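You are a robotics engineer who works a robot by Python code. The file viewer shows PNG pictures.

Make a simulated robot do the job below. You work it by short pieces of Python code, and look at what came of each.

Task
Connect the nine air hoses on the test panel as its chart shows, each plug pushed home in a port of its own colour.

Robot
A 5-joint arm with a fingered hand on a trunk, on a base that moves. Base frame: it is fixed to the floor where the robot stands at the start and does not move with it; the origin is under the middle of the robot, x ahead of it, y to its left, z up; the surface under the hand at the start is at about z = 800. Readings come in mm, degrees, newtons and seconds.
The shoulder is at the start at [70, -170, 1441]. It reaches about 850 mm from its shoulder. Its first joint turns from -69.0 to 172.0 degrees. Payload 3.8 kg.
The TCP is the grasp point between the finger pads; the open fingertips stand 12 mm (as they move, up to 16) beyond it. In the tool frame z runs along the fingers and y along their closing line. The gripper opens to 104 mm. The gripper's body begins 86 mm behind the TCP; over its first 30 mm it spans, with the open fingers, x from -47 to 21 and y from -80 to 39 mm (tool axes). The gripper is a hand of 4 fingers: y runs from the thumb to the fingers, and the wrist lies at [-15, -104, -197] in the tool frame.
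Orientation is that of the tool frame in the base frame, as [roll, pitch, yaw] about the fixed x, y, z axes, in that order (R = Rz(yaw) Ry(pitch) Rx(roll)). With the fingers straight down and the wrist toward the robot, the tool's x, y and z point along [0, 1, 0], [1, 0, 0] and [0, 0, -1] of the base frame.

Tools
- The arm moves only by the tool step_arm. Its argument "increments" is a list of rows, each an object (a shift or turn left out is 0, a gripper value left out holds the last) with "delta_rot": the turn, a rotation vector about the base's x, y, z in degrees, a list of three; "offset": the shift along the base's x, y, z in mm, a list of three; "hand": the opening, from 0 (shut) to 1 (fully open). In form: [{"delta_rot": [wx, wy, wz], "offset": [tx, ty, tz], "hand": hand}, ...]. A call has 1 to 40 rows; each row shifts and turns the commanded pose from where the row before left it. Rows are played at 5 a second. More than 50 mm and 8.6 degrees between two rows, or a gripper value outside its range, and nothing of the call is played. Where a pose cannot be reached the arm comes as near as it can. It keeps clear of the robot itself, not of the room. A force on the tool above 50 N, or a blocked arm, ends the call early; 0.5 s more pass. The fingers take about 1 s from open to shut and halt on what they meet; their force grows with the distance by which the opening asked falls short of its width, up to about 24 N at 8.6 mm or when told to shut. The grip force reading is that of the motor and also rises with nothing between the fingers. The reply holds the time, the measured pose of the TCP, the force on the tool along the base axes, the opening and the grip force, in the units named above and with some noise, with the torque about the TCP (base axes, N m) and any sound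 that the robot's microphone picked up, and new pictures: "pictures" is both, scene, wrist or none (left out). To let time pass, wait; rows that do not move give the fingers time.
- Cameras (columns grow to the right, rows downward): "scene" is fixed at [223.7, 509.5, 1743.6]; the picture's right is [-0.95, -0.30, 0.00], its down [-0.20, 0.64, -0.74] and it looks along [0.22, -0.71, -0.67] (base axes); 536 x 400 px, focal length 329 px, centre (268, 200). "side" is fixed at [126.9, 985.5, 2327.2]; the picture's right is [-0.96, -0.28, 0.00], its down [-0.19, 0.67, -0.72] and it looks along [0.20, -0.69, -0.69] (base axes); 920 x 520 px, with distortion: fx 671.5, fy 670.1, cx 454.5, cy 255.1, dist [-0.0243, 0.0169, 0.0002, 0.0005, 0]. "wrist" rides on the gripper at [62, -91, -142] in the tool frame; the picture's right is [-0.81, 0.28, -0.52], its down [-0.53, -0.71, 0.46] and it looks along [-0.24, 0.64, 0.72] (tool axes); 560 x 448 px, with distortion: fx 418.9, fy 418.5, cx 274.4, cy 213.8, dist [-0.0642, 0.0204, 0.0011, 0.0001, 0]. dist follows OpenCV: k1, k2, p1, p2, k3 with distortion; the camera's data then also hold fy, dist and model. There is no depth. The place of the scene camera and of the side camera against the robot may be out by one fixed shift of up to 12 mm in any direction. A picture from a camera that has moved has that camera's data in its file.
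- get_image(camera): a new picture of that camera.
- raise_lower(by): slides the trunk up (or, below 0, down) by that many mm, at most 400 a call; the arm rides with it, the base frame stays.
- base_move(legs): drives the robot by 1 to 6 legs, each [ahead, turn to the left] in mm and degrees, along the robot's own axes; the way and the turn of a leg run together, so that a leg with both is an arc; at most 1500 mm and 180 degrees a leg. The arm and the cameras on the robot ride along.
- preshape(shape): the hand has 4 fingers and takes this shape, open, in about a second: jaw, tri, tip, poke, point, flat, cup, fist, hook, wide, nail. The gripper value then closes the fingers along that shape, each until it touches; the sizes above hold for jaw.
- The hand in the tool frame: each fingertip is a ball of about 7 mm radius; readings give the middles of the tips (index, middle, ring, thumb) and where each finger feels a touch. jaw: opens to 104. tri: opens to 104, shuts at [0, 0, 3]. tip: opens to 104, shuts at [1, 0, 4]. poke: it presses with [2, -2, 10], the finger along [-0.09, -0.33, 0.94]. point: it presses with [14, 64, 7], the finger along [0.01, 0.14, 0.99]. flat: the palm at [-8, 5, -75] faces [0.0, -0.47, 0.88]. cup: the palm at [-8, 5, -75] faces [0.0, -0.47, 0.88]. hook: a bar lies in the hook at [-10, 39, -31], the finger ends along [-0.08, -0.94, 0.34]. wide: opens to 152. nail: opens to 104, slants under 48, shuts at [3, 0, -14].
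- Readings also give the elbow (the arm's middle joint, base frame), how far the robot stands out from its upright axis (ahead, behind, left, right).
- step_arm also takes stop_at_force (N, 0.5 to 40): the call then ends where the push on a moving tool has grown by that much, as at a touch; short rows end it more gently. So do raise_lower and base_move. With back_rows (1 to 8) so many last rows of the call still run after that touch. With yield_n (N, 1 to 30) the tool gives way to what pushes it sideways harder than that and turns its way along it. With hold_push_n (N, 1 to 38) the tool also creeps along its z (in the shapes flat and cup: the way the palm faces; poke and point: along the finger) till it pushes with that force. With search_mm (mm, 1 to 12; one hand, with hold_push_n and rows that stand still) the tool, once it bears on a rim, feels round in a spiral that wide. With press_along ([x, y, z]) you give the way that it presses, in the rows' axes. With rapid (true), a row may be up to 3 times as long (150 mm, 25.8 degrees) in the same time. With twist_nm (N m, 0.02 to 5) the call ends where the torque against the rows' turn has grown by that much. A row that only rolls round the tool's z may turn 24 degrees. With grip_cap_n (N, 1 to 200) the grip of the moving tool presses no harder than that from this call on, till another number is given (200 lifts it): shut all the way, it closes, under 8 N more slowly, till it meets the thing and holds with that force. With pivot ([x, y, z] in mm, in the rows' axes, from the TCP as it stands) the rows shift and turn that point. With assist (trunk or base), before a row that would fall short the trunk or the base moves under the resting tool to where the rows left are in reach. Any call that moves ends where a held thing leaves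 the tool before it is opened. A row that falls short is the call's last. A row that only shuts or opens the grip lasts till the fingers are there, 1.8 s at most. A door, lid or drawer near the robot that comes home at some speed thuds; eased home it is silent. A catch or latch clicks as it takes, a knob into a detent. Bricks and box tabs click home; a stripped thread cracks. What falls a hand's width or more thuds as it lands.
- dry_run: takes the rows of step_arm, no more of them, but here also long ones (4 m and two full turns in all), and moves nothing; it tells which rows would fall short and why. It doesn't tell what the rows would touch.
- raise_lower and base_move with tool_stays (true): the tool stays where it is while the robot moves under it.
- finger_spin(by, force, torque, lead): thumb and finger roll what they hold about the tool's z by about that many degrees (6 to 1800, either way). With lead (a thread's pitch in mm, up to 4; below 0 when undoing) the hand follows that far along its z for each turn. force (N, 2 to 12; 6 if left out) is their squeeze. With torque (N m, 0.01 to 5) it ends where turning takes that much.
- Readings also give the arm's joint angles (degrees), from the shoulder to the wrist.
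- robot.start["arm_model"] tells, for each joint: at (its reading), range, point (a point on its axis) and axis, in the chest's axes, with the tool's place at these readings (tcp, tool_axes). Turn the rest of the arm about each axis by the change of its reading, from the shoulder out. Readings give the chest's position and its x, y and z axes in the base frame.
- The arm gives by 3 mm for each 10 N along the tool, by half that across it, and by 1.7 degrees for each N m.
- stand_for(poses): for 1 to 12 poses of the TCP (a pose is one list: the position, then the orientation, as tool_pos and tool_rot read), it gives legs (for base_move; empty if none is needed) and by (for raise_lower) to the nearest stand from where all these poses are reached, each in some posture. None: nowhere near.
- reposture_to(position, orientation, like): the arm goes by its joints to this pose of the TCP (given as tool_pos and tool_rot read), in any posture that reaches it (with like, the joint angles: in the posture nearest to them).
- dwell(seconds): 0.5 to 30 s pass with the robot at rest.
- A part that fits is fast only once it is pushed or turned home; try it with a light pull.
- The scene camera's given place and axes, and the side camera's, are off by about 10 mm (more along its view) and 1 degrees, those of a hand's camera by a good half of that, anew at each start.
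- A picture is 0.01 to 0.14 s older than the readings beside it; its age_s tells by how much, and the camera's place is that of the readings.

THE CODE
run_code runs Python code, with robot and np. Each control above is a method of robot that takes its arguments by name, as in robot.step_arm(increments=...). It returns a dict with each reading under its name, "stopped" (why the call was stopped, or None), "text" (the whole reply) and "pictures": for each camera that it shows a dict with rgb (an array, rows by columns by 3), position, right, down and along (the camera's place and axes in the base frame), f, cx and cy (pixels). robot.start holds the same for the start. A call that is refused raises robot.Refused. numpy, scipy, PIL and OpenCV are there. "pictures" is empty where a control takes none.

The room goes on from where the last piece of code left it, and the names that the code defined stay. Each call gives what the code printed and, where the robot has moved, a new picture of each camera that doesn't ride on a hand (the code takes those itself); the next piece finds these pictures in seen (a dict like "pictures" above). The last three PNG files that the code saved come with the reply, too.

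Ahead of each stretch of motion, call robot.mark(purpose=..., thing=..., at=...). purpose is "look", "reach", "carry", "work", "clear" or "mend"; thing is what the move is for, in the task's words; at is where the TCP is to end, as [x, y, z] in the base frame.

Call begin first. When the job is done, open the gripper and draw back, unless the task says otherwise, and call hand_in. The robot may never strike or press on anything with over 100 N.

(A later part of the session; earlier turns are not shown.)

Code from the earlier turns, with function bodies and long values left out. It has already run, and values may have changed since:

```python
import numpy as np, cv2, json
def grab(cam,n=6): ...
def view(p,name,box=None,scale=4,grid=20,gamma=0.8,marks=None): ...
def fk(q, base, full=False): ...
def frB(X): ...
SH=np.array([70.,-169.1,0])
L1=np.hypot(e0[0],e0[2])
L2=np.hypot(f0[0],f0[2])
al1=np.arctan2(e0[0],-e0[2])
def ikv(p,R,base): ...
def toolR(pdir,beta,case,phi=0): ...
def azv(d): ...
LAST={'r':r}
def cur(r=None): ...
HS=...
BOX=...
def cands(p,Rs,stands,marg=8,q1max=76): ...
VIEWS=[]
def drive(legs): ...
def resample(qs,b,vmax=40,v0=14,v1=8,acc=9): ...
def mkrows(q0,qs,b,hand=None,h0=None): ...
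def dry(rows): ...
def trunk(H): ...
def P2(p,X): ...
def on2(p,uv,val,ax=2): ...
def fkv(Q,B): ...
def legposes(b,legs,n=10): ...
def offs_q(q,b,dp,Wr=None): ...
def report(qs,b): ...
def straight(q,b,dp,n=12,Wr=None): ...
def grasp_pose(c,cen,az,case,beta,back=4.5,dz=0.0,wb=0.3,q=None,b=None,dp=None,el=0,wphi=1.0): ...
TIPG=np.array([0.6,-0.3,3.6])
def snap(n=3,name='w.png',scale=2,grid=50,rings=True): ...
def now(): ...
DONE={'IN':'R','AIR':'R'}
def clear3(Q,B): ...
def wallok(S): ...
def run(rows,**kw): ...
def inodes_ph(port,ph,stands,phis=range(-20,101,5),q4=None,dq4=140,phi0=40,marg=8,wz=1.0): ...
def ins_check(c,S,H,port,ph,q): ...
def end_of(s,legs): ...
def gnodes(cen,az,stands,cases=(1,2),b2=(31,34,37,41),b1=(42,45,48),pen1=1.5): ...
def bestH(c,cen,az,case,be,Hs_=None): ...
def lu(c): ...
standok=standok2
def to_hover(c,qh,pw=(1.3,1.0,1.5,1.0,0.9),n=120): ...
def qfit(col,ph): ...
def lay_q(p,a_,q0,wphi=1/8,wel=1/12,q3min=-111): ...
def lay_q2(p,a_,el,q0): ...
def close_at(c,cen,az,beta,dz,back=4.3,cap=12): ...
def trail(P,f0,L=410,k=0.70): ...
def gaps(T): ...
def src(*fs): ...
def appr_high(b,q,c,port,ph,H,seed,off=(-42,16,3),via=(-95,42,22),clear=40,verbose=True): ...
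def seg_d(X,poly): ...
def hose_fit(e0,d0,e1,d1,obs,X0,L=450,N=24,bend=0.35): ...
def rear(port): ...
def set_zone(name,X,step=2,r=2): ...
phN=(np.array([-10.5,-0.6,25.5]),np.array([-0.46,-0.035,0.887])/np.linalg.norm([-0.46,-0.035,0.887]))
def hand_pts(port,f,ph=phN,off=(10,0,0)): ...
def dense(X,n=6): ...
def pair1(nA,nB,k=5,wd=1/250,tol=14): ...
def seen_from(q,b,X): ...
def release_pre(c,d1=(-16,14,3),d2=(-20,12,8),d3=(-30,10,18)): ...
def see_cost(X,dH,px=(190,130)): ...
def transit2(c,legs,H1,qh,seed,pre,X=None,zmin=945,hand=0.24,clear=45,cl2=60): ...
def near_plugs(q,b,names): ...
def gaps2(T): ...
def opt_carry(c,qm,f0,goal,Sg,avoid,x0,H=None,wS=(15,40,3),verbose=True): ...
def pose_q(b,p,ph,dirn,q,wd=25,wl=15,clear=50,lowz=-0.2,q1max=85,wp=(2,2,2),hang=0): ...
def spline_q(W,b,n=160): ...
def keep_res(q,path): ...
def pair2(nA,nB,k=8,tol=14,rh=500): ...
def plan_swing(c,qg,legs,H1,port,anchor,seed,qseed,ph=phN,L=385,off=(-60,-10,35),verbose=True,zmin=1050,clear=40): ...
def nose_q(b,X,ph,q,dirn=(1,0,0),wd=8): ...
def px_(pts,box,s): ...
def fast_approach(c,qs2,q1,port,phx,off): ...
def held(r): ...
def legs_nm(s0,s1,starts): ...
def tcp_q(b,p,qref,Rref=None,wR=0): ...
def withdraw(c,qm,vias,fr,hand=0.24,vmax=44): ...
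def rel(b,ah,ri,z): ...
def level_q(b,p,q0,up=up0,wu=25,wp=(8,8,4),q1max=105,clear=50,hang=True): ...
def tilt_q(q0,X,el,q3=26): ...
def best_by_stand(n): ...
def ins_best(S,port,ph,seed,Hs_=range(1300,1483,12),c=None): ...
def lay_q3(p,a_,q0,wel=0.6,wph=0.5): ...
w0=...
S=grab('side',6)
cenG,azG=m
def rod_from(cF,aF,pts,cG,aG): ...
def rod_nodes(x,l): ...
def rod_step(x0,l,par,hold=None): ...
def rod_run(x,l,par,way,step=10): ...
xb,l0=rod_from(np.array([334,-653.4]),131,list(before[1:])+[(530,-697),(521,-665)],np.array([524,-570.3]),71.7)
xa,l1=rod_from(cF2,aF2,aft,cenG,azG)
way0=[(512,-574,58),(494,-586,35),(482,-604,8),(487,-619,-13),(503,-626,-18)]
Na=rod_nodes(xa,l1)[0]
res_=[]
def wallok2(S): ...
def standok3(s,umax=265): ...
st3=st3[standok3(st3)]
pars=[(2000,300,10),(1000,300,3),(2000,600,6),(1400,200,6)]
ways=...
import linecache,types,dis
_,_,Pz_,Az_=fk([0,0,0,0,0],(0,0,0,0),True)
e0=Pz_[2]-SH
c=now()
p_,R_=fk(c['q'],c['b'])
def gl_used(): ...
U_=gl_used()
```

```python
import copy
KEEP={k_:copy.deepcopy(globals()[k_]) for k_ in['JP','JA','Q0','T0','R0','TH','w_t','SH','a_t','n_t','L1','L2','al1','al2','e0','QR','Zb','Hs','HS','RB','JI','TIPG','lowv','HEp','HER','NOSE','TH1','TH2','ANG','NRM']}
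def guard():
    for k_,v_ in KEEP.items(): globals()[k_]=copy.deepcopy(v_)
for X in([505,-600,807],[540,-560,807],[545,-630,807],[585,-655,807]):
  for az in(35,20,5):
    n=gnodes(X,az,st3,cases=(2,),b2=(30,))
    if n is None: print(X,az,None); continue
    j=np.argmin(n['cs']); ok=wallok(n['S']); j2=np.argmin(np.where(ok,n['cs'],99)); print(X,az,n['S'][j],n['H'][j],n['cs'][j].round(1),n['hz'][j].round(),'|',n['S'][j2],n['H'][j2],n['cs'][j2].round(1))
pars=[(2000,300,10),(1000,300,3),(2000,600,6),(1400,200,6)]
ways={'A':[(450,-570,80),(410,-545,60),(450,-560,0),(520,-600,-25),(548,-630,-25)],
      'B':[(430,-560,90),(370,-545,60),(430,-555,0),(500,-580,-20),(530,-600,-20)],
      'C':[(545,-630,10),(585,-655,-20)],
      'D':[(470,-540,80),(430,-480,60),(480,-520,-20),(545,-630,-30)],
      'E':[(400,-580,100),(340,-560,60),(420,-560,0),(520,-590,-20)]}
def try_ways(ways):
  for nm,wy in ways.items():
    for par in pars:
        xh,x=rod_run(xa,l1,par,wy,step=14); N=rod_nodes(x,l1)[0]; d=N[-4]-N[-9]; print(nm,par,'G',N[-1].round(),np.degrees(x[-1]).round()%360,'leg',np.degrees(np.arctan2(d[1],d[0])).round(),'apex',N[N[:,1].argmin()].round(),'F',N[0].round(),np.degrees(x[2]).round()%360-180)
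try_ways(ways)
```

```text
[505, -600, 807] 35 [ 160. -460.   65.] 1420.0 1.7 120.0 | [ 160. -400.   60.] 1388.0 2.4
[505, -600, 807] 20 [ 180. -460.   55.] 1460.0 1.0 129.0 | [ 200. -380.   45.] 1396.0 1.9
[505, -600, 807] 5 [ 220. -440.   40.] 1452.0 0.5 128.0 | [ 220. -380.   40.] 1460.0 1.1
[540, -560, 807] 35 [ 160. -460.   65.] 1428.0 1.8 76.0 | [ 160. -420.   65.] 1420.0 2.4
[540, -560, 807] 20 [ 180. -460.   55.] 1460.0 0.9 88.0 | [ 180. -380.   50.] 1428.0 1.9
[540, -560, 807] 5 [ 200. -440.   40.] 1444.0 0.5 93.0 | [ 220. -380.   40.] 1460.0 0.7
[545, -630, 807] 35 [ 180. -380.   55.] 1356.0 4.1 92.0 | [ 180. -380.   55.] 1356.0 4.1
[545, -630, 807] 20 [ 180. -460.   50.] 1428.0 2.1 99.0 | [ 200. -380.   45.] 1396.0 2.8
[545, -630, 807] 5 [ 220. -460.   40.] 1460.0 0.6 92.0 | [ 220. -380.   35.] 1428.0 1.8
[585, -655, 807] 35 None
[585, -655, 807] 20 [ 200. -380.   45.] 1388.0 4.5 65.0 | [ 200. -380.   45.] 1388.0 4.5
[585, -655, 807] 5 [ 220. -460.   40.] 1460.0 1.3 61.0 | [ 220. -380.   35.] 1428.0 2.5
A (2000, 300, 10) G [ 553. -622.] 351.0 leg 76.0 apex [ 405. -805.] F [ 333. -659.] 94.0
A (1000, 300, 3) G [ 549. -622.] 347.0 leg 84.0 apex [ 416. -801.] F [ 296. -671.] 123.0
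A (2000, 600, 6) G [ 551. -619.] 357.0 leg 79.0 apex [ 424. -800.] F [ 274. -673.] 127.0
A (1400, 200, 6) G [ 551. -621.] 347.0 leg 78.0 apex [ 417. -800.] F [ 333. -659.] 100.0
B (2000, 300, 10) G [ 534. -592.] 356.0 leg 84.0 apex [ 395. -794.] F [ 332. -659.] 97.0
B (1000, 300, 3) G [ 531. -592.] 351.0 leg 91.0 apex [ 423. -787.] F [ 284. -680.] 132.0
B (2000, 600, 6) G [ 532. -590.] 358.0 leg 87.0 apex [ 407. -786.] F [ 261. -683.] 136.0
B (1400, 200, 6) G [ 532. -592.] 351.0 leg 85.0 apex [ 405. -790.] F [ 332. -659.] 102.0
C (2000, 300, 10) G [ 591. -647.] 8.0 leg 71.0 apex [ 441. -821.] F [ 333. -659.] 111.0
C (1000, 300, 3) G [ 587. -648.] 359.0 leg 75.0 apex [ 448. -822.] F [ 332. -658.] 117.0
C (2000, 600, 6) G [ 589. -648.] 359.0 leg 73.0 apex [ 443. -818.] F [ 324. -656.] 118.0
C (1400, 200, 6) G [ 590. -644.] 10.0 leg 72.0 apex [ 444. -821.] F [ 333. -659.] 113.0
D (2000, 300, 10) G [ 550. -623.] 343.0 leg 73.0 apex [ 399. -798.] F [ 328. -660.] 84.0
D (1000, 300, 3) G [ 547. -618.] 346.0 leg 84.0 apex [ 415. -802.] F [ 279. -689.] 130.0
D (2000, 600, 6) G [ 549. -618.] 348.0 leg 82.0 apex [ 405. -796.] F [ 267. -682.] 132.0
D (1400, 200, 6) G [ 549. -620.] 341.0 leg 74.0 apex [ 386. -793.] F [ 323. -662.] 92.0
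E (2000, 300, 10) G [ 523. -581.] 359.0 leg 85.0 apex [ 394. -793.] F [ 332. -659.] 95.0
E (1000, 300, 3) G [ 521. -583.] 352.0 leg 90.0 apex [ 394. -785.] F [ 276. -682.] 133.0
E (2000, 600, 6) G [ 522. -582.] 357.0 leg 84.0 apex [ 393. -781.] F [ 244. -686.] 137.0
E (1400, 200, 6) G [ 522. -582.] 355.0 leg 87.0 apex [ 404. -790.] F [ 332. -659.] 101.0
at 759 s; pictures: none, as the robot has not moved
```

```python
print(BOX)
view(S,'a.png',(500,230,720,520),4,grid=20)
for px_ in[(648,262),(632,320),(619,362)]: print(px_,on2(S,px_,290.,ax=0).round(),on2(S,px_,0.).round())
st4=np.array([(u,v,ps) for u in range(0,201,10) for v in range(-540,-379,10) for ps in range(60,111,3)],float)
c_=np.cos(np.radians(st4[:,2])); n_=np.sin(np.radians(st4[:,2])); st4=st4[(st4[:,0]-110*c_+100*n_<205)&(st4[:,0]-272*c_+100*n_<205)]
R_=toolR(azv(azG),30.3,2); p_=cenG-4*azv(azG)+[0,0,1.5]-R_@TIPG
cst,Hb,Qb,_=cands(p_,[(R_,0)],st4,marg=5)
for j in np.argsort(cst)[:12]: print(st4[j],Hb[j],Qb[j].round(),cst[j].round(2),[float(x[0].round()) for x in clear3(Qb[j],np.r_[st4[j],Hb[j]])])
print('--')
for vmin in(-440,-460,-480,-500):
    j=np.argmin(np.where(st4[:,1]>=vmin,cst,np.inf)); print(vmin,st4[j],Hb[j],Qb[j].round(),cst[j].round(2),[float(x[0].round()) for x in clear3(Qb[j],np.r_[st4[j],Hb[j]])])
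```

```text
{'bench': ([252, -900, 740], [870, 860, 800]), 'wall': ([862, -2000, 0], [2000, 2000, 3000]), 'rwall': ([-2000, -2000, 0], [2000, -880, 3000]), 'panel': ([768, -712, 800], [870, -190, 1092]), 'knobs': ([772, -712, 800], [870, -310, 1130]), 'chart': ([820, -730, 800], [870, -170, 1420]), 'gauge': ([754, -250, 1010], [790, -203, 1070]), 'printer': ([541, 279, 800], [657, 399, 866]), 'shelf': ([695, 368, 1075], [870, 860, 1400]), 'tray': ([280, 600, 800], [560, 850, 850]), 'label': ([512, 293, 850], [545, 385, 868])}
(648, 262) [ 290. -805.  636.] [  506. -1465.     0.]
(632, 320) [ 290. -802.  318.] [  381. -1079.     0.]
(619, 362) [ 290. -782.   66.] [ 307. -833.    0.]
[ 120. -540.   81.] 1372.0 [-60.  28.  55.  73. -56.] 1.29 [14.0, 117.0, 26.0, 163.0]
[ 120. -530.   81.] 1372.0 [-60.  27.  52.  75. -56.] 1.33 [15.0, 115.0, 29.0, 161.0]
[ 120. -510.   81.] 1364.0 [-60.  27.  49.  79. -56.] 1.37 [15.0, 116.0, 32.0, 160.0]
[ 120. -520.   81.] 1372.0 [-59.  27.  49.  78. -56.] 1.39 [15.0, 114.0, 31.0, 159.0]
[ 110. -540.   81.] 1372.0 [-59.  28.  53.  74. -55.] 1.44 [14.0, 117.0, 27.0, 167.0]
[ 110. -530.   81.] 1372.0 [-59.  28.  51.  77. -55.] 1.49 [14.0, 116.0, 29.0, 165.0]
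[ 120. -490.   81.] 1356.0 [-61.  27.  46.  83. -56.] 1.54 [15.0, 116.0, 36.0, 158.0]
[ 120. -500.   81.] 1364.0 [-59.  27.  46.  82. -56.] 1.56 [15.0, 114.0, 35.0, 157.0]
[ 110. -510.   81.] 1364.0 [-59.  28.  47.  80. -55.] 1.59 [14.0, 116.0, 33.0, 164.0]
[ 110. -530.   78.] 1364.0 [-61.  31.  57.  73. -54.] 1.6 [15.0, 115.0, 26.0, 179.0]
[ 110. -520.   81.] 1372.0 [-58.  28.  47.  79. -55.] 1.62 [15.0, 114.0, 32.0, 163.0]
[ 110. -520.   78.] 1364.0 [-60.  30.  54.  75. -55.] 1.63 [15.0, 114.0, 28.0, 177.0]
--
-440 [  90. -440.   78.] 1324.0 [-60.  31.  36.  93. -54.] 3.12 [14.0, 116.0, 44.0, 181.0]
-460 [ 110. -460.   81.] 1340.0 [-60.  27.  38.  90. -56.] 2.3 [14.0, 116.0, 42.0, 161.0]
-480 [ 110. -480.   81.] 1348.0 [-61.  28.  43.  86. -56.] 1.83 [14.0, 117.0, 38.0, 163.0]
-500 [ 120. -490.   81.] 1356.0 [-61.  27.  46.  83. -56.] 1.54 [15.0, 116.0, 36.0, 158.0]
at 759 s; pictures: a.png
```

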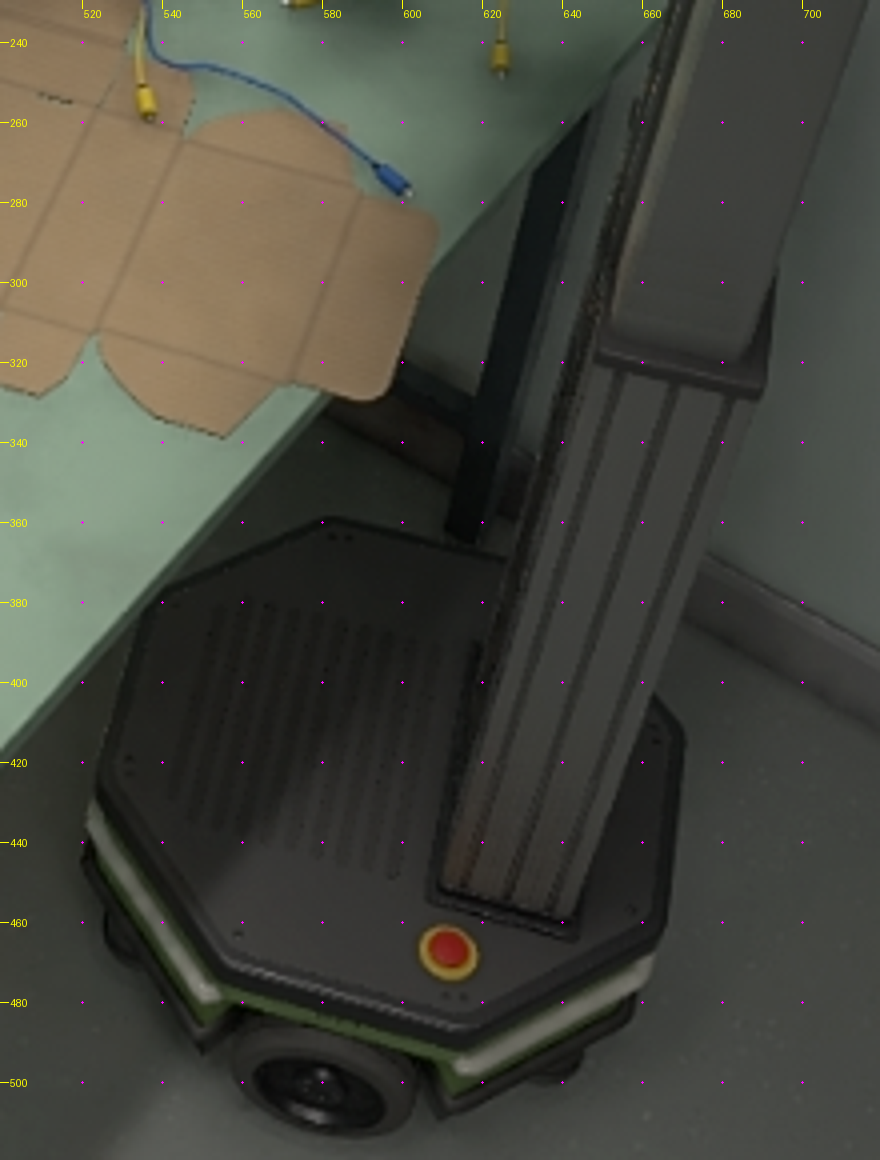

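```python
def octa_clear(s,pt):
    s=np.atleast_2d(s); a=np.radians(s[:,2]); d=np.array(pt)-s[:,:2]; x=abs(d[:,0]*np.cos(a)+d[:,1]*np.sin(a)); y=abs(-d[:,0]*np.sin(a)+d[:,1]*np.cos(a)); return np.maximum.reduce([x-272,y-np.where(x<110,309,272),(x+y)/1.414-285])
cand=[]
for a1 in np.arange(-20,21,5.):
  for d in np.arange(-190,-99,10.):
    for t in np.arange(54,68,1.5):
        lg=[(d,t)] if a1==0 else [(0,a1),(d,t-a1)]; s=end_of(c['b'][:3],lg); cand.append((s,lg))
st5=np.array([x[0] for x in cand]); c_=np.cos(np.radians(st5[:,2])); n_=np.sin(np.radians(st5[:,2])); col=252-(st5[:,0]-110*c_+100*n_); lc=octa_clear(st5,(270,-778))
cst,Hb,Qb,_=cands(p_,[(R_,0)],st5,marg=5); tot=cst+np.array([0.3*(len(x[1])-1) for x in cand])+0.2*np.maximum(-57-Qb[:,0],0)+0.1*np.maximum(40-col,0)+0.1*np.maximum(40-lc,0)
for j in np.argsort(tot)[:10]: print(cand[j][1],st5[j].round(),Hb[j],Qb[j].round(),cst[j].round(2),'col',col[j].round(),'leg',lc[j].round(),[float(x[0].round()) for x in clear3(Qb[j],np.r_[st5[j],Hb[j]])])
print([ (k_,v_) for k_,v_ in DONE.items()] if isinstance(DONE,dict) else DONE)
```

```text
[(0, np.float64(20.0)), (np.float64(-120.0), np.float64(40.0))] [ 125. -480.   82.] 1356.0 [-60.  25.  42.  86. -57.] 1.72 col 44.0 leg 41.0 [15.0, 114.0, 39.0, 151.0]
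[(0, np.float64(10.0)), (np.float64(-160.0), np.float64(48.5))] [  94. -505.   80.] 1364.0 [-57.  29.  43.  83. -54.] 2.21 col 78.0 leg 40.0 [15.0, 114.0, 35.0, 172.0]
[(np.float64(-190.0), np.float64(57.0))] [  64. -516.   79.] 1356.0 [-57.  34.  45.  81. -51.] 2.56 col 111.0 leg 47.0 [14.0, 118.0, 32.0, 193.0]
[(0, np.float64(10.0)), (np.float64(-150.0), np.float64(50.0))] [ 101. -498.   82.] 1364.0 [-57.  28.  40.  85. -54.] 2.31 col 68.0 leg 41.0 [15.0, 115.0, 37.0, 162.0]
[(np.float64(-180.0), np.float64(57.0))] [  70. -509.   79.] 1356.0 [-57.  33.  44.  82. -51.] 2.55 col 105.0 leg 50.0 [14.0, 117.0, 34.0, 189.0]
[(np.float64(-180.0), np.float64(55.5))] [  68. -508.   77.] 1356.0 [-57.  34.  45.  81. -51.] 2.62 col 111.0 leg 51.0 [15.0, 115.0, 33.0, 194.0]
[(np.float64(-170.0), np.float64(58.5))] [  78. -503.   80.] 1356.0 [-58.  31.  42.  84. -52.] 2.52 col 94.0 leg 50.0 [14.0, 117.0, 36.0, 181.0]
[(np.float64(-170.0), np.float64(57.0))] [  76. -502.   79.] 1356.0 [-57.  32.  43.  83. -52.] 2.56 col 99.0 leg 52.0 [14.0, 116.0, 35.0, 186.0]
[(np.float64(-160.0), np.float64(57.0))] [  83. -494.   79.] 1356.0 [-57.  32.  42.  84. -53.] 2.59 col 93.0 leg 55.0 [15.0, 114.0, 36.0, 182.0]
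[(np.float64(-190.0), np.float64(55.5))] [  62. -515.   77.] 1356.0 [-57.  35.  46.  80. -50.] 2.64 col 117.0 leg 48.0 [14.0, 116.0, 32.0, 197.0]
[('IN', 'R'), ('AIR', 'R'), ('Db', 'B4'), ('3b', 'B4'), ('Dy', 'Y4'), ('Cy', 'Y1'), ('3y', 'Y4'), ('Cb', 'B1'), ('By', 'Y2'), ('Bb', 'B2'), ('4b', 'B2'), ('4y', 'Y2')]
at 759 s; pictures: none, as the robot has not moved
```

```python
legsA=[(-152,58.3)]; sA_=end_of(c['b'][:3],legsA); print(sA_.round(1),octa_clear(legposes(c['b'],legsA)[:,:3],(270,-778)).round())
cc=dict(c); cc['q']=np.array([-57,32,42,84,-53.]); cc['b']=np.r_[sA_,1350]
for az in(54,57.2,60): print(az,bestH(cc,cenG,az,2,30.3))
cand=[(d,t) for d in np.arange(-40,261,20.) for t in np.arange(-70,6,5.)]; st6=np.array([end_of(sA_,[l]) for l in cand]); ok=standok3(st6)|(st6[:,2]>65); st6=st6[ok]; cand=[l for l,k_ in zip(cand,ok) if k_]
nI6=inodes_ph('Ay',phN,st6); idx=[int(np.argmin(abs(st6-s).sum(1))) for s in nI6['S']]; lg=np.array([cand[i] for i in idx]); sw=abs(lg[:,0]*0+410*np.radians(lg[:,1]))
tot=nI6['cs']+np.hypot(lg[:,0],6*lg[:,1])/400+abs(nI6['H']-1352)/200
for j in np.argsort(tot)[:14]: print(tot[j].round(2),lg[j],nI6['S'][j].round(),nI6['H'][j],nI6['Q'][j].round(),nI6['x'][j],nI6['cs'][j].round(2),nI6['hf'][j].round(),nI6['hz'][j].round(),nI6['nv'][j].round(2))
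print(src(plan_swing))
```

```text
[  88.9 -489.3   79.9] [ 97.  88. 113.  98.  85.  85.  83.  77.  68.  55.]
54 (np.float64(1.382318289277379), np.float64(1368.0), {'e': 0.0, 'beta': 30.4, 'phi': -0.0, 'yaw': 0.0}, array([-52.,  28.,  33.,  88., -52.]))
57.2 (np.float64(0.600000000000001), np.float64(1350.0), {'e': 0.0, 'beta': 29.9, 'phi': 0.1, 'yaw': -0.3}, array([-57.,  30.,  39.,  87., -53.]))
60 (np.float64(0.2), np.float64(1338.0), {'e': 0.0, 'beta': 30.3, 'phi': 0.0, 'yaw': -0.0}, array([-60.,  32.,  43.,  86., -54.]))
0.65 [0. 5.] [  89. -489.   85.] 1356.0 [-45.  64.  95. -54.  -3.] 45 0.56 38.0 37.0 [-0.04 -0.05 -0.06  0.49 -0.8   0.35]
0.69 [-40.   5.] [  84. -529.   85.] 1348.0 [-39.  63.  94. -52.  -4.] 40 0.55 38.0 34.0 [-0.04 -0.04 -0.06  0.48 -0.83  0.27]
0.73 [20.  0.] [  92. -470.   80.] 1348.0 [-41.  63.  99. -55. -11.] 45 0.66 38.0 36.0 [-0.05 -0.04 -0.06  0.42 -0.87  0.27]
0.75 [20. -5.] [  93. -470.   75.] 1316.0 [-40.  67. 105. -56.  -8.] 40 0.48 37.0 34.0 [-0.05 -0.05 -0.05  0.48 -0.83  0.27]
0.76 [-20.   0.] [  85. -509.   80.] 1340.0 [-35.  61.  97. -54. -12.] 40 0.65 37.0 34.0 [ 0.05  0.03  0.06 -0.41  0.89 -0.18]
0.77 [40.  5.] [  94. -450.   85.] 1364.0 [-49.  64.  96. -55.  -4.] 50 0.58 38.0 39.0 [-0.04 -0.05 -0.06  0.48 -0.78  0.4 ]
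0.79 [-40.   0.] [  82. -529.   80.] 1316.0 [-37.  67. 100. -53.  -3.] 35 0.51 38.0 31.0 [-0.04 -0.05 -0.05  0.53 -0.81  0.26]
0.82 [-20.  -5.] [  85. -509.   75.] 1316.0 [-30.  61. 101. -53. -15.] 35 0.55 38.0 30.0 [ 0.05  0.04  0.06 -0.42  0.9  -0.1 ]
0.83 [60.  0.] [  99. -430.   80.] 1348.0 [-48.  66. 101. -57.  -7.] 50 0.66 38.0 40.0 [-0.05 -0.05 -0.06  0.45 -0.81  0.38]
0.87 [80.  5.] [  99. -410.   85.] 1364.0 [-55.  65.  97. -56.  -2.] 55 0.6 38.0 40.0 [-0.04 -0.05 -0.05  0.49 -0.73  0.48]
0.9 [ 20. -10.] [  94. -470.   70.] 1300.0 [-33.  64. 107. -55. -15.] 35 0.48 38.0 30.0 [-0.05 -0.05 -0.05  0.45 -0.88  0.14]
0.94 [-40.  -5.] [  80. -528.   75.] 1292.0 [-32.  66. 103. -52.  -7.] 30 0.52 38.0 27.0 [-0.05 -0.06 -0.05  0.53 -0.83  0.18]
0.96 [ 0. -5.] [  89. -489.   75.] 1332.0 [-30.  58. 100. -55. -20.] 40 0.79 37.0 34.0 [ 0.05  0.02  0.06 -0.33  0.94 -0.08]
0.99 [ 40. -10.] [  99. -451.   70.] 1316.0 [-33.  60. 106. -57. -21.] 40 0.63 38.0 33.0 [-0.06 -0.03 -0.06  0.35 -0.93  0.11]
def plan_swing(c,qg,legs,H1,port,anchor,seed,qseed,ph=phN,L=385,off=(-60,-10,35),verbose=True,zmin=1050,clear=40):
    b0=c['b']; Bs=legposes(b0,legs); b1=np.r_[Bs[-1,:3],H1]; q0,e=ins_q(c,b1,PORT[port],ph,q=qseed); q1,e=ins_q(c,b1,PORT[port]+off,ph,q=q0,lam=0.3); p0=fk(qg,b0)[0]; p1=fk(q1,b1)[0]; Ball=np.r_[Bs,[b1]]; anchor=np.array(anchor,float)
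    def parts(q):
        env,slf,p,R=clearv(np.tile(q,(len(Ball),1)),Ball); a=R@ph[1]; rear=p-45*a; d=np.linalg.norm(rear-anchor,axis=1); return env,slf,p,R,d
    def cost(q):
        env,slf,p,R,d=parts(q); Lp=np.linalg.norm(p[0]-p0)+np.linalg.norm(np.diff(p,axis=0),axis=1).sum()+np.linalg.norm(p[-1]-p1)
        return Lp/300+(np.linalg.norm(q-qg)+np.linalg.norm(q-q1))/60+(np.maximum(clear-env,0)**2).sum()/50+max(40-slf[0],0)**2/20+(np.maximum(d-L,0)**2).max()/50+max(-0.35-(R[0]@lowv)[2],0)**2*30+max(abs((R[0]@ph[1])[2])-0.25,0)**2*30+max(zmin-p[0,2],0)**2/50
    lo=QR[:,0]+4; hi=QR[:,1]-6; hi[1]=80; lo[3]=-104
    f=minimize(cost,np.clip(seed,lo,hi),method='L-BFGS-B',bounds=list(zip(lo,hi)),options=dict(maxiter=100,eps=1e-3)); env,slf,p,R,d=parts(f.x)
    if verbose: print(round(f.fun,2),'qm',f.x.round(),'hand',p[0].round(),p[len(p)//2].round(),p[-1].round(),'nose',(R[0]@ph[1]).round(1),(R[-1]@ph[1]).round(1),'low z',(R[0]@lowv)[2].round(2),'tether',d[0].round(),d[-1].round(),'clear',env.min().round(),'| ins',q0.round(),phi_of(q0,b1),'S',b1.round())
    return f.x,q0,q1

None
at 759 s; pictures: none, as the robot has not moved
```

```python
H1=1350; b1=np.r_[sA_,H1]
ins_check(c,sA_,H1,'Ay',phN,[-38,62,98,-55,-12])
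qg,i=grasp_pose(cc,cenG,azG,2,30.3,b=b1); qh=offs_q(qg,b1,azv(azG)*-6+[0,0,30]); print(qg.round(),qh.round(),i,fk(qh,b1)[0].round(),seen_from(qh,b1,cenG))
pre=straight(c['q'],c['b'],(-5,10,30))
for seed in([-54,32,110,20,-40],[-45,35,90,60,-50],[-50,30,120,-40,-20]):
    rows,qm=transit2(c,legsA,H1,qh,seed,pre,X=cenG,hand=None,zmin=900,cl2=50); print(len(rows))
```

```text
1350 [-33.  54. 101. -64. -24.] [-35.  58.  97. -56. -16.] [-36.  60.  94. -51. -13.] e 0.0 0.01 phi 49.1 41.9 dir [-0.  -0.2] [-0. -0.] [0. 0.] clear [25.0, 31.0, 90.0, 295.0]
[-57.  30.  39.  87. -53.] [-61.  32.  43.  91. -54.] {'e': 0.0, 'beta': 29.9, 'phi': 0.1, 'yaw': -0.2} [ 492. -626.  840.] [205. 293. 189.]
Traceback (most recent call last):
  File "code452", line 6, in <module>
    rows,qm=transit2(c,legsA,H1,qh,seed,pre,X=cenG,hand=None,zmin=900,cl2=50); print(len(rows))
            ~~~~~~~~^^^^^^^^^^^^^^^^^^^^^^^^^^^^^^^^^^^^^^^^^^^^^^^^^^^^^^^^^
  File "code330", line 3, in transit2
    assert standok(Bs[:,:3]).all()
           ~~~~~~~~~~~~~~~~~~~~~^^
AssertionError
at 759 s; pictures: none, as the robot has not moved
```

```python
wallok_old=wallok
def wallok(S):
    S=np.asarray(S,float); sh=S.shape[:-1]; s=S.reshape(-1,S.shape[-1]); a=np.radians(s[:,2]); sn,cs=abs(np.sin(a)),abs(np.cos(a))
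    ext=np.maximum.reduce([272*sn+131*cs,131*sn+272*cs,110*sn+309*cs]); return ((s[:,1]-ext>-815)&(octa_clear(s[:,:3],(270,-778))>38)).reshape(sh)
print(standok(legposes(c['b'],legsA)[:,:3]))
for seed in([-54,32,110,20,-40],[-45,35,90,60,-50],[-50,30,120,-40,-20]):
    rows,qm=transit2(c,legsA,H1,qh,seed,pre,X=cenG,hand=None,zmin=900,cl2=50); print(len(rows))
```

```text
[ True  True  True  True  True  True  True  True  True  True]
mid [-58.  31. 103.  38. -80.] clear 48.0 174.0 hand [ 489. -544. 1009.] [ 465. -404. 1009.] [ 393. -315.  899.] seen [ 427.  252. -145.]
rows 40 env [35 49 63 66 67 67 68 69 69 70 70 71 72 73 72 72 74 71 69 67 65 63 61 60 58 57 57 56 56 56 57 57 58 59 60 61 61 61 61 61] self 130.0
  path [[478, -618, 858], [482, -594, 891], [488, -575, 894], [487, -563, 898], [487, -556, 907], [491, -548, 925], [494, -540, 954], [492, -541, 992]] [ 489. -544. 1009.]
every row is in reach
40
mid [-58.  31. 101.  42. -90.] clear 47.0 176.0 hand [ 485. -554. 1009.] [ 467. -415. 1009.] [ 400. -324.  899.] seen [ 385.  333. -133.]
rows 41 env [35 49 63 65 66 67 67 68 68 69 69 70 70 71 71 71 73 71 68 66 64 62 60 59 57 56 55 55 55 55 55 56 57 58 58 59 60 60 60 60 60] self 130.0
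  path [[478, -618, 858], [482, -594, 890], [488, -577, 892], [487, -567, 896], [486, -561, 904], [489, -556, 920], [492, -549, 947], [490, -550, 984], [485, -554, 1009]] [ 485. -554. 1009.]
Traceback (most recent call last):
  File "code453", line 7, in <module>
    rows,qm=transit2(c,legsA,H1,qh,seed,pre,X=cenG,hand=None,zmin=900,cl2=50); print(len(rows))
            ~~~~~~~~^^^^^^^^^^^^^^^^^^^^^^^^^^^^^^^^^^^^^^^^^^^^^^^^^^^^^^^^^
  File "code330", line 13, in transit2
    rows=([{'hand':hand}] if hand is not None else [])+mkrows(c['q'],qs,b0); print(dry(rows)); return rows,qm
                                                                                   ~~~^^^^^^
  File "code18", line 40, in dry
    t=robot.dry_run(increments=rows)['text'].split('\n')[0]; return t
      ~~~~~~~~~~~~~^^^^^^^^^^^^^^^^^
Refused: the rows must be a list of 1 to 40 entries
at 759 s; pictures: scene, side
```

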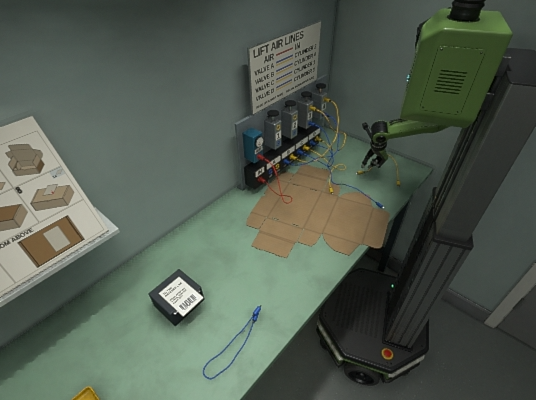

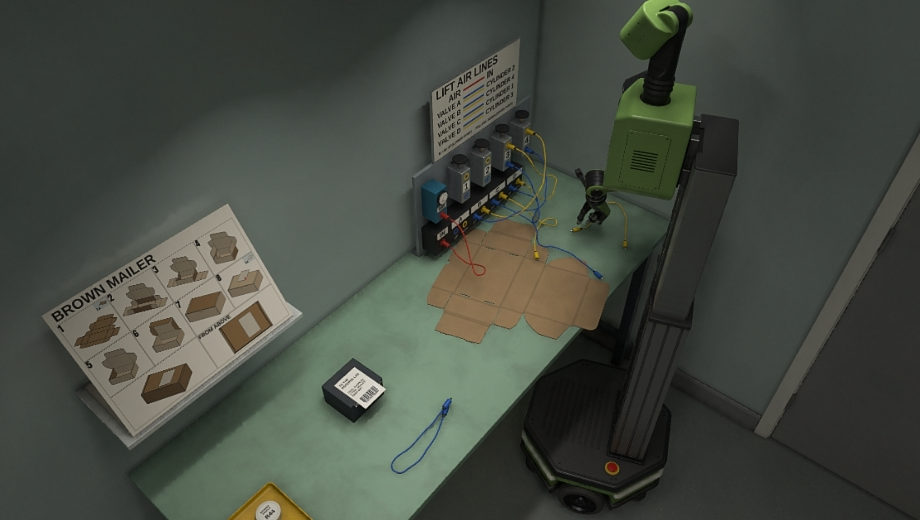

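```python
for seed in([-58,40,85,30,-20],[-58,45,80,60,-50]):
    try: rows,qm=transit2(c,legsA,H1,qh,seed,pre,X=None,hand=None,zmin=890,cl2=45); print(len(rows))
    except Exception as ex: print(ex)
    cc=dict(c); cc['q']=qm; cc['b']=b1; qs=resample(to_hover(cc,qh,pw=(1,1,1,1,1)),b1,vmax=40,v0=10,v1=6); report(qs,b1)
```

```text
mid [-58.  32.  91.  63. -10.] clear 45.0 187.0 hand [ 435. -556. 1000.] [ 426. -444. 1000.] [ 375. -368.  890.] seen 
rows 33 env [35 49 63 64 63 62 61 60 60 60 60 61 63 65 67 64 60 58 55 52 50 49 48 47 47 48 49 50 52 53 54 54 55] self 130.0
  path [[478, -618, 858], [477, -599, 886], [480, -583, 882], [475, -569, 885], [466, -559, 896], [456, -553, 915], [450, -548, 943], [443, -551, 979], [435, -556, 1000]] [ 435. -556. 1000.]
every row is in reach
33
rows 12 env [41 34 26 16 10  7  8 10 12 16 16 11] self 186.0
  path [[379, -374, 885], [387, -387, 877], [398, -406, 865], [413, -433, 852], [428, -463, 841], [443, -495, 834], [457, -528, 830], [470, -561, 830], [480, -589, 832], [487, -609, 836], [491, -621, 838], [492, -626, 840]] [ 492. -626.  840.]
mid [-58.  33.  90.  64. -10.] clear 45.0 187.0 hand [ 434. -557. 1000.] [ 425. -445. 1000.] [ 376. -369.  890.] seen 
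rows 33 env [35 49 63 63 63 61 60 60 59 60 60 61 62 64 67 63 60 57 55 52 50 49 48 47 47 48 49 50 52 53 54 54 55] self 130.0
  path [[478, -618, 858], [477, -599, 886], [480, -583, 882], [475, -570, 885], [465, -560, 896], [456, -553, 914], [449, -549, 943], [442, -552, 979], [434, -557, 1000]] [ 434. -557. 1000.]
every row is in reach
33
rows 12 env [41 34 25 16 10  7  9 10 12 16 16 11] self 186.0
  path [[380, -376, 885], [387, -388, 877], [398, -407, 865], [413, -434, 853], [428, -464, 842], [443, -496, 834], [457, -528, 830], [470, -561, 830], [480, -589, 832], [487, -609, 836], [491, -621, 838], [492, -626, 840]] [ 492. -626.  840.]
at 759 s; pictures: scene, side
```

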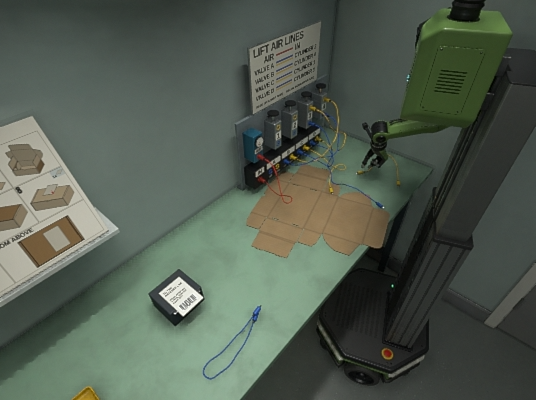

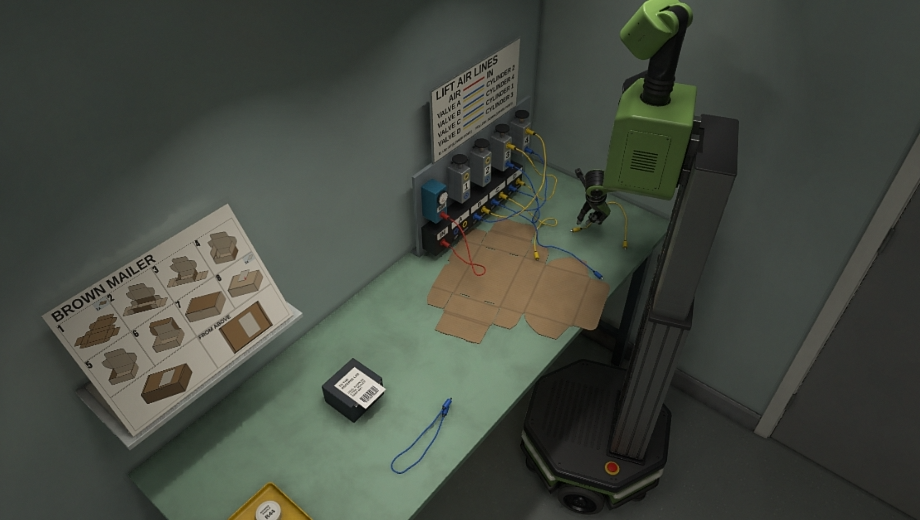

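```python
robot.mark(purpose='reach',thing='yellow plug for valve A DOWN',at=list(frB(cenG)))
r=run(rows); assert r['stopped'] is None
r=drive(legsA); assert r['stopped'] is None
c=cur(); b=c['b']; c=now()
cc=dict(c); cc['q']=qg; cc['b']=np.r_[b[:3],1350]; t_,H1,i,_=bestH(cc,cenG,azG,2,30.3); print(H1,i)
b1=np.r_[b[:3],H1]; qg,i=grasp_pose(cc,cenG,azG,2,30.3,b=b1); qh=offs_q(qg,b1,azv(azG)*-6+[0,0,30]); print(qg.round(),qh.round())
qs=resample(to_hover(c,qh,pw=(1,1,1,1,1)),b,vmax=42,v0=10,v1=8); report(qs,b)
rows=mkrows(c['q'],qs,b,0.21); print(dry(rows))
```

```text
t 765.8 stopped: None | p [ 433.4 -557.2  999.7] q [-57.8  32.2  90.2  64.2 -10.1] b [ 181.  -376.7   21.7 1459.7] | F [0.1 0.  0.5] w 24.1 g 0.0 | fk err [-0.8 -0.4  0.1] [-0.1  0.1  0.1]
    {"joints allow a turn about the tool's z of": [0.0, 0.0]}
t 768.9 stopped: None | p [ 376.2 -370.6  998.3] q [-57.9  32.5  90.3  64.1  -9.9] b [  88.2 -488.8   79.4 1460. ] | F [-0.2  0.1 -0.8] w 24.1 g 0.1 | fk err [-0.   0.4 -1.9] [-0.1 -0.  -0. ]
1350.0 {'e': 0.0, 'beta': 30.2, 'phi': 0.0, 'yaw': -0.1}
[-57.  30.  40.  86. -53.] [-62.  33.  44.  90. -53.]
rows 11 env [108 107 106 105 104 102  81  52  31  18  11] self 187.0
  path [[381, -378, 995], [389, -392, 986], [400, -412, 974], [416, -441, 961], [433, -476, 950], [449, -512, 943], [465, -550, 941], [477, -581, 942], [485, -604, 945], [490, -619, 949], [492, -626, 950]] [ 492. -626.  950.]
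every row is in reach
at 769 s; pictures: scene, side
```

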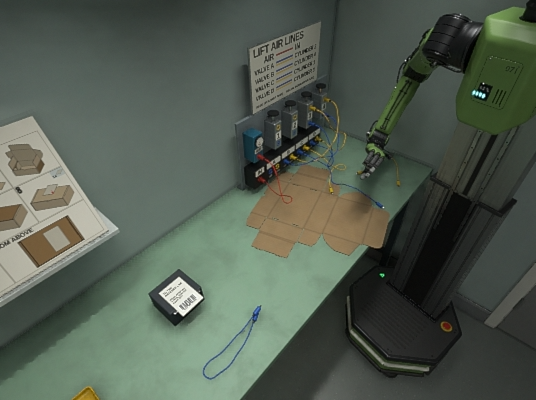

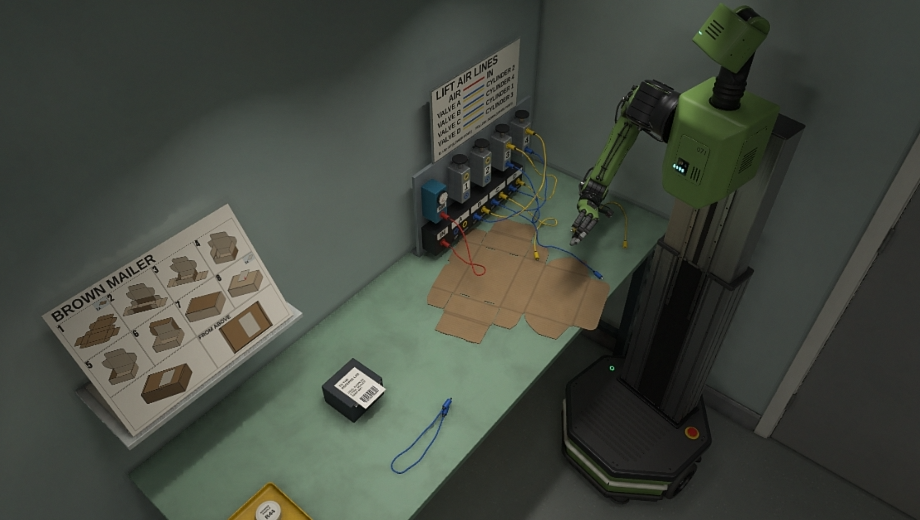

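```python
print(np.array(HS))
p_,R_,P_=fkv(np.array([qh,qg]),np.array([b1,b1])); h=np.array(HS,float)
for i_ in(0,1):
    Cc=p_[i_]+h[:,:3]@R_[i_].T; print((Cc[:,1]-h[:,3]).round(),(Cc[:,2]-h[:,3]).round(),'wrist',P_[i_,3].round(),'elbow',P_[i_,2].round())
wA_=[v_ for v_ in VIEWS if abs(v_['r']['time_s']-711.6)<0.3][-1]
print('wall foot',on2(wA_,[(18,2),(78,190),(158,428)],800.).round(),on2(wA_,[(5,2),(67,190),(148,428)],800.).round())
print(on2(w0,[(505,2),(530,125)],800.).round())
view(wA_,'a.png',(0,0,280,448),2,gamma=0.6)
S=grab('side',6); view(S,'b.png',(520,130,700,290),5,gamma=0.55)
```

```text
[[   4.   24.  -25.    9.]
 [   8.   32.  -72.   14.]
 [   3.  -32.  -35.   11.]
 [   6.  -45.  -75.   19.]
 [  -9.    8.  -42.    9.]
 [ -26.    6.  -49.    9.]
 [ -28.   28.  -60.   11.]
 [ -10.   30.  -55.   10.]
 [ -12.   10.  -92.   33.]
 [ -12.  -25. -115.   36.]
 [ -15.  -62. -145.   39.]
 [ -15. -104. -197.   46.]
 [  62. -105. -160.   22.]
 [  58.  -97. -151.   14.]]
[-645. -684. -681. -727. -660. -660. -659. -660. -721. -758. -801. -869. -848. -827.] [841. 856. 842. 851. 860. 878. 884. 867. 863. 870. 882. 899. 838. 845.] wrist [ 509. -823.  945.] elbow [ 404. -718. 1188.]
[-637. -673. -676. -721. -652. -651. -649. -651. -710. -749. -793. -860. -842. -822.] [810. 826. 814. 824. 830. 848. 854. 837. 834. 842. 857. 876. 815. 822.] wrist [ 496. -815.  922.] elbow [ 394. -709. 1166.]
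wall foot [[ 427. -866.  800.]
 [ 550. -864.  800.]
 [ 864. -863.  800.]] [[ 427. -875.  800.]
 [ 551. -874.  800.]
 [ 872. -878.  800.]]
[[ 258. -859.  800.]
 [ 261. -743.  800.]]
at 769 s; pictures: a.png, b.png
```

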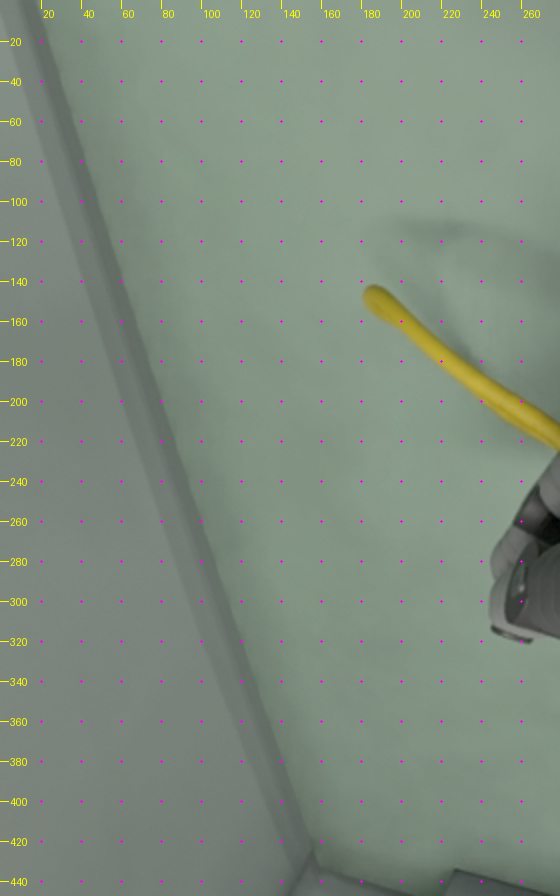

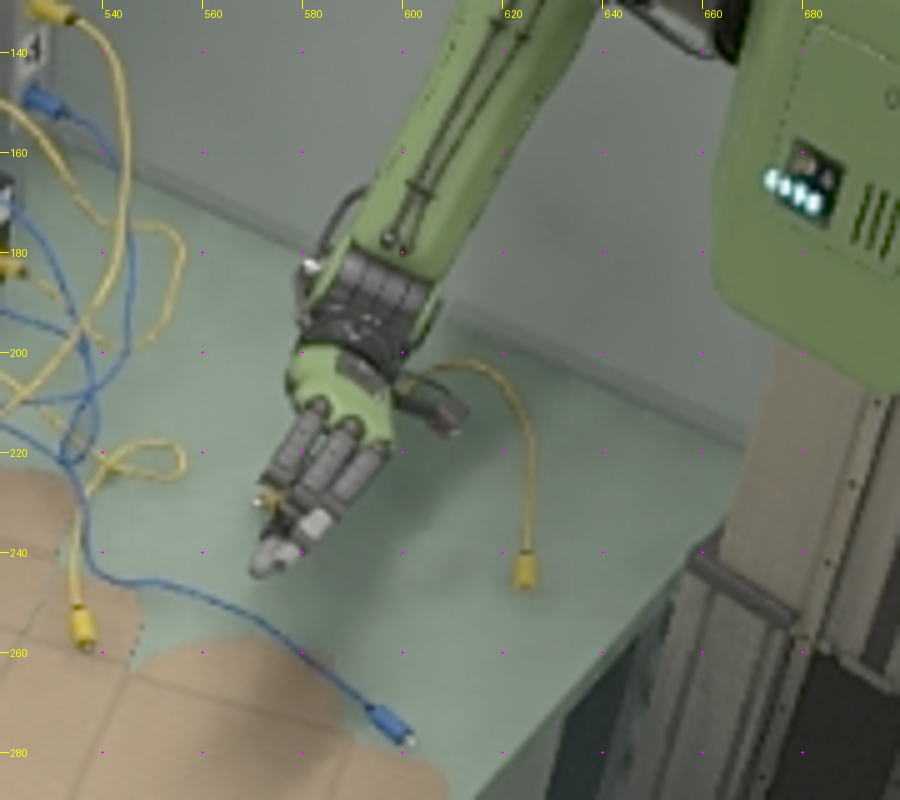

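```python
BOX['rwall']=([-2000,-2000,0],[2000,-874,3000])
qh=offs_q(qg,b1,azv(azG)*2+[0,0,29]); print(qh.round(),fkv(np.array([qh]),b1[None])[2][0,3].round(),seen_from(qh,b1,cenG))
qs=resample(to_hover(c,qh,pw=(1,1,1,1,1)),b,vmax=42,v0=10,v1=6); report(qs,b); print(fkv(qs,np.tile(b,(len(qs),1)))[2][:,3,1].round())
r=run(mkrows(c['q'],qs,b,0.21)); assert r['stopped'] is None
w1=snap(3); c=now(); print(P2(w1,cenG))
S=grab('side',4); view(S,'b.png',(520,130,700,290),5,gamma=0.55); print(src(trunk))
```

```text
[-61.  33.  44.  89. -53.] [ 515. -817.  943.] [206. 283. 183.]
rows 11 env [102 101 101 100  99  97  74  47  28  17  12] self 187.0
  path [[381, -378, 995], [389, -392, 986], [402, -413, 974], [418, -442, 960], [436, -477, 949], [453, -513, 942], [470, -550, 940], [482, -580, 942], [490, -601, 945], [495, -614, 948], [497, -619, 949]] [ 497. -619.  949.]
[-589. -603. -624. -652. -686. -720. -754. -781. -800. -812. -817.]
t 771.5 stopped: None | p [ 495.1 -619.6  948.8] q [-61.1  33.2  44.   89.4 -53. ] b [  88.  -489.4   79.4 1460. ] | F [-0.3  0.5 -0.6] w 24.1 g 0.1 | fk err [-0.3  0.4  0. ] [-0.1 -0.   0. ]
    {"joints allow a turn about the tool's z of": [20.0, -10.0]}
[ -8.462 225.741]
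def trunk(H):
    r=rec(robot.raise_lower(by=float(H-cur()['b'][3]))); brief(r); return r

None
at 771 s; pictures: scene, side, w.png, b.png
```

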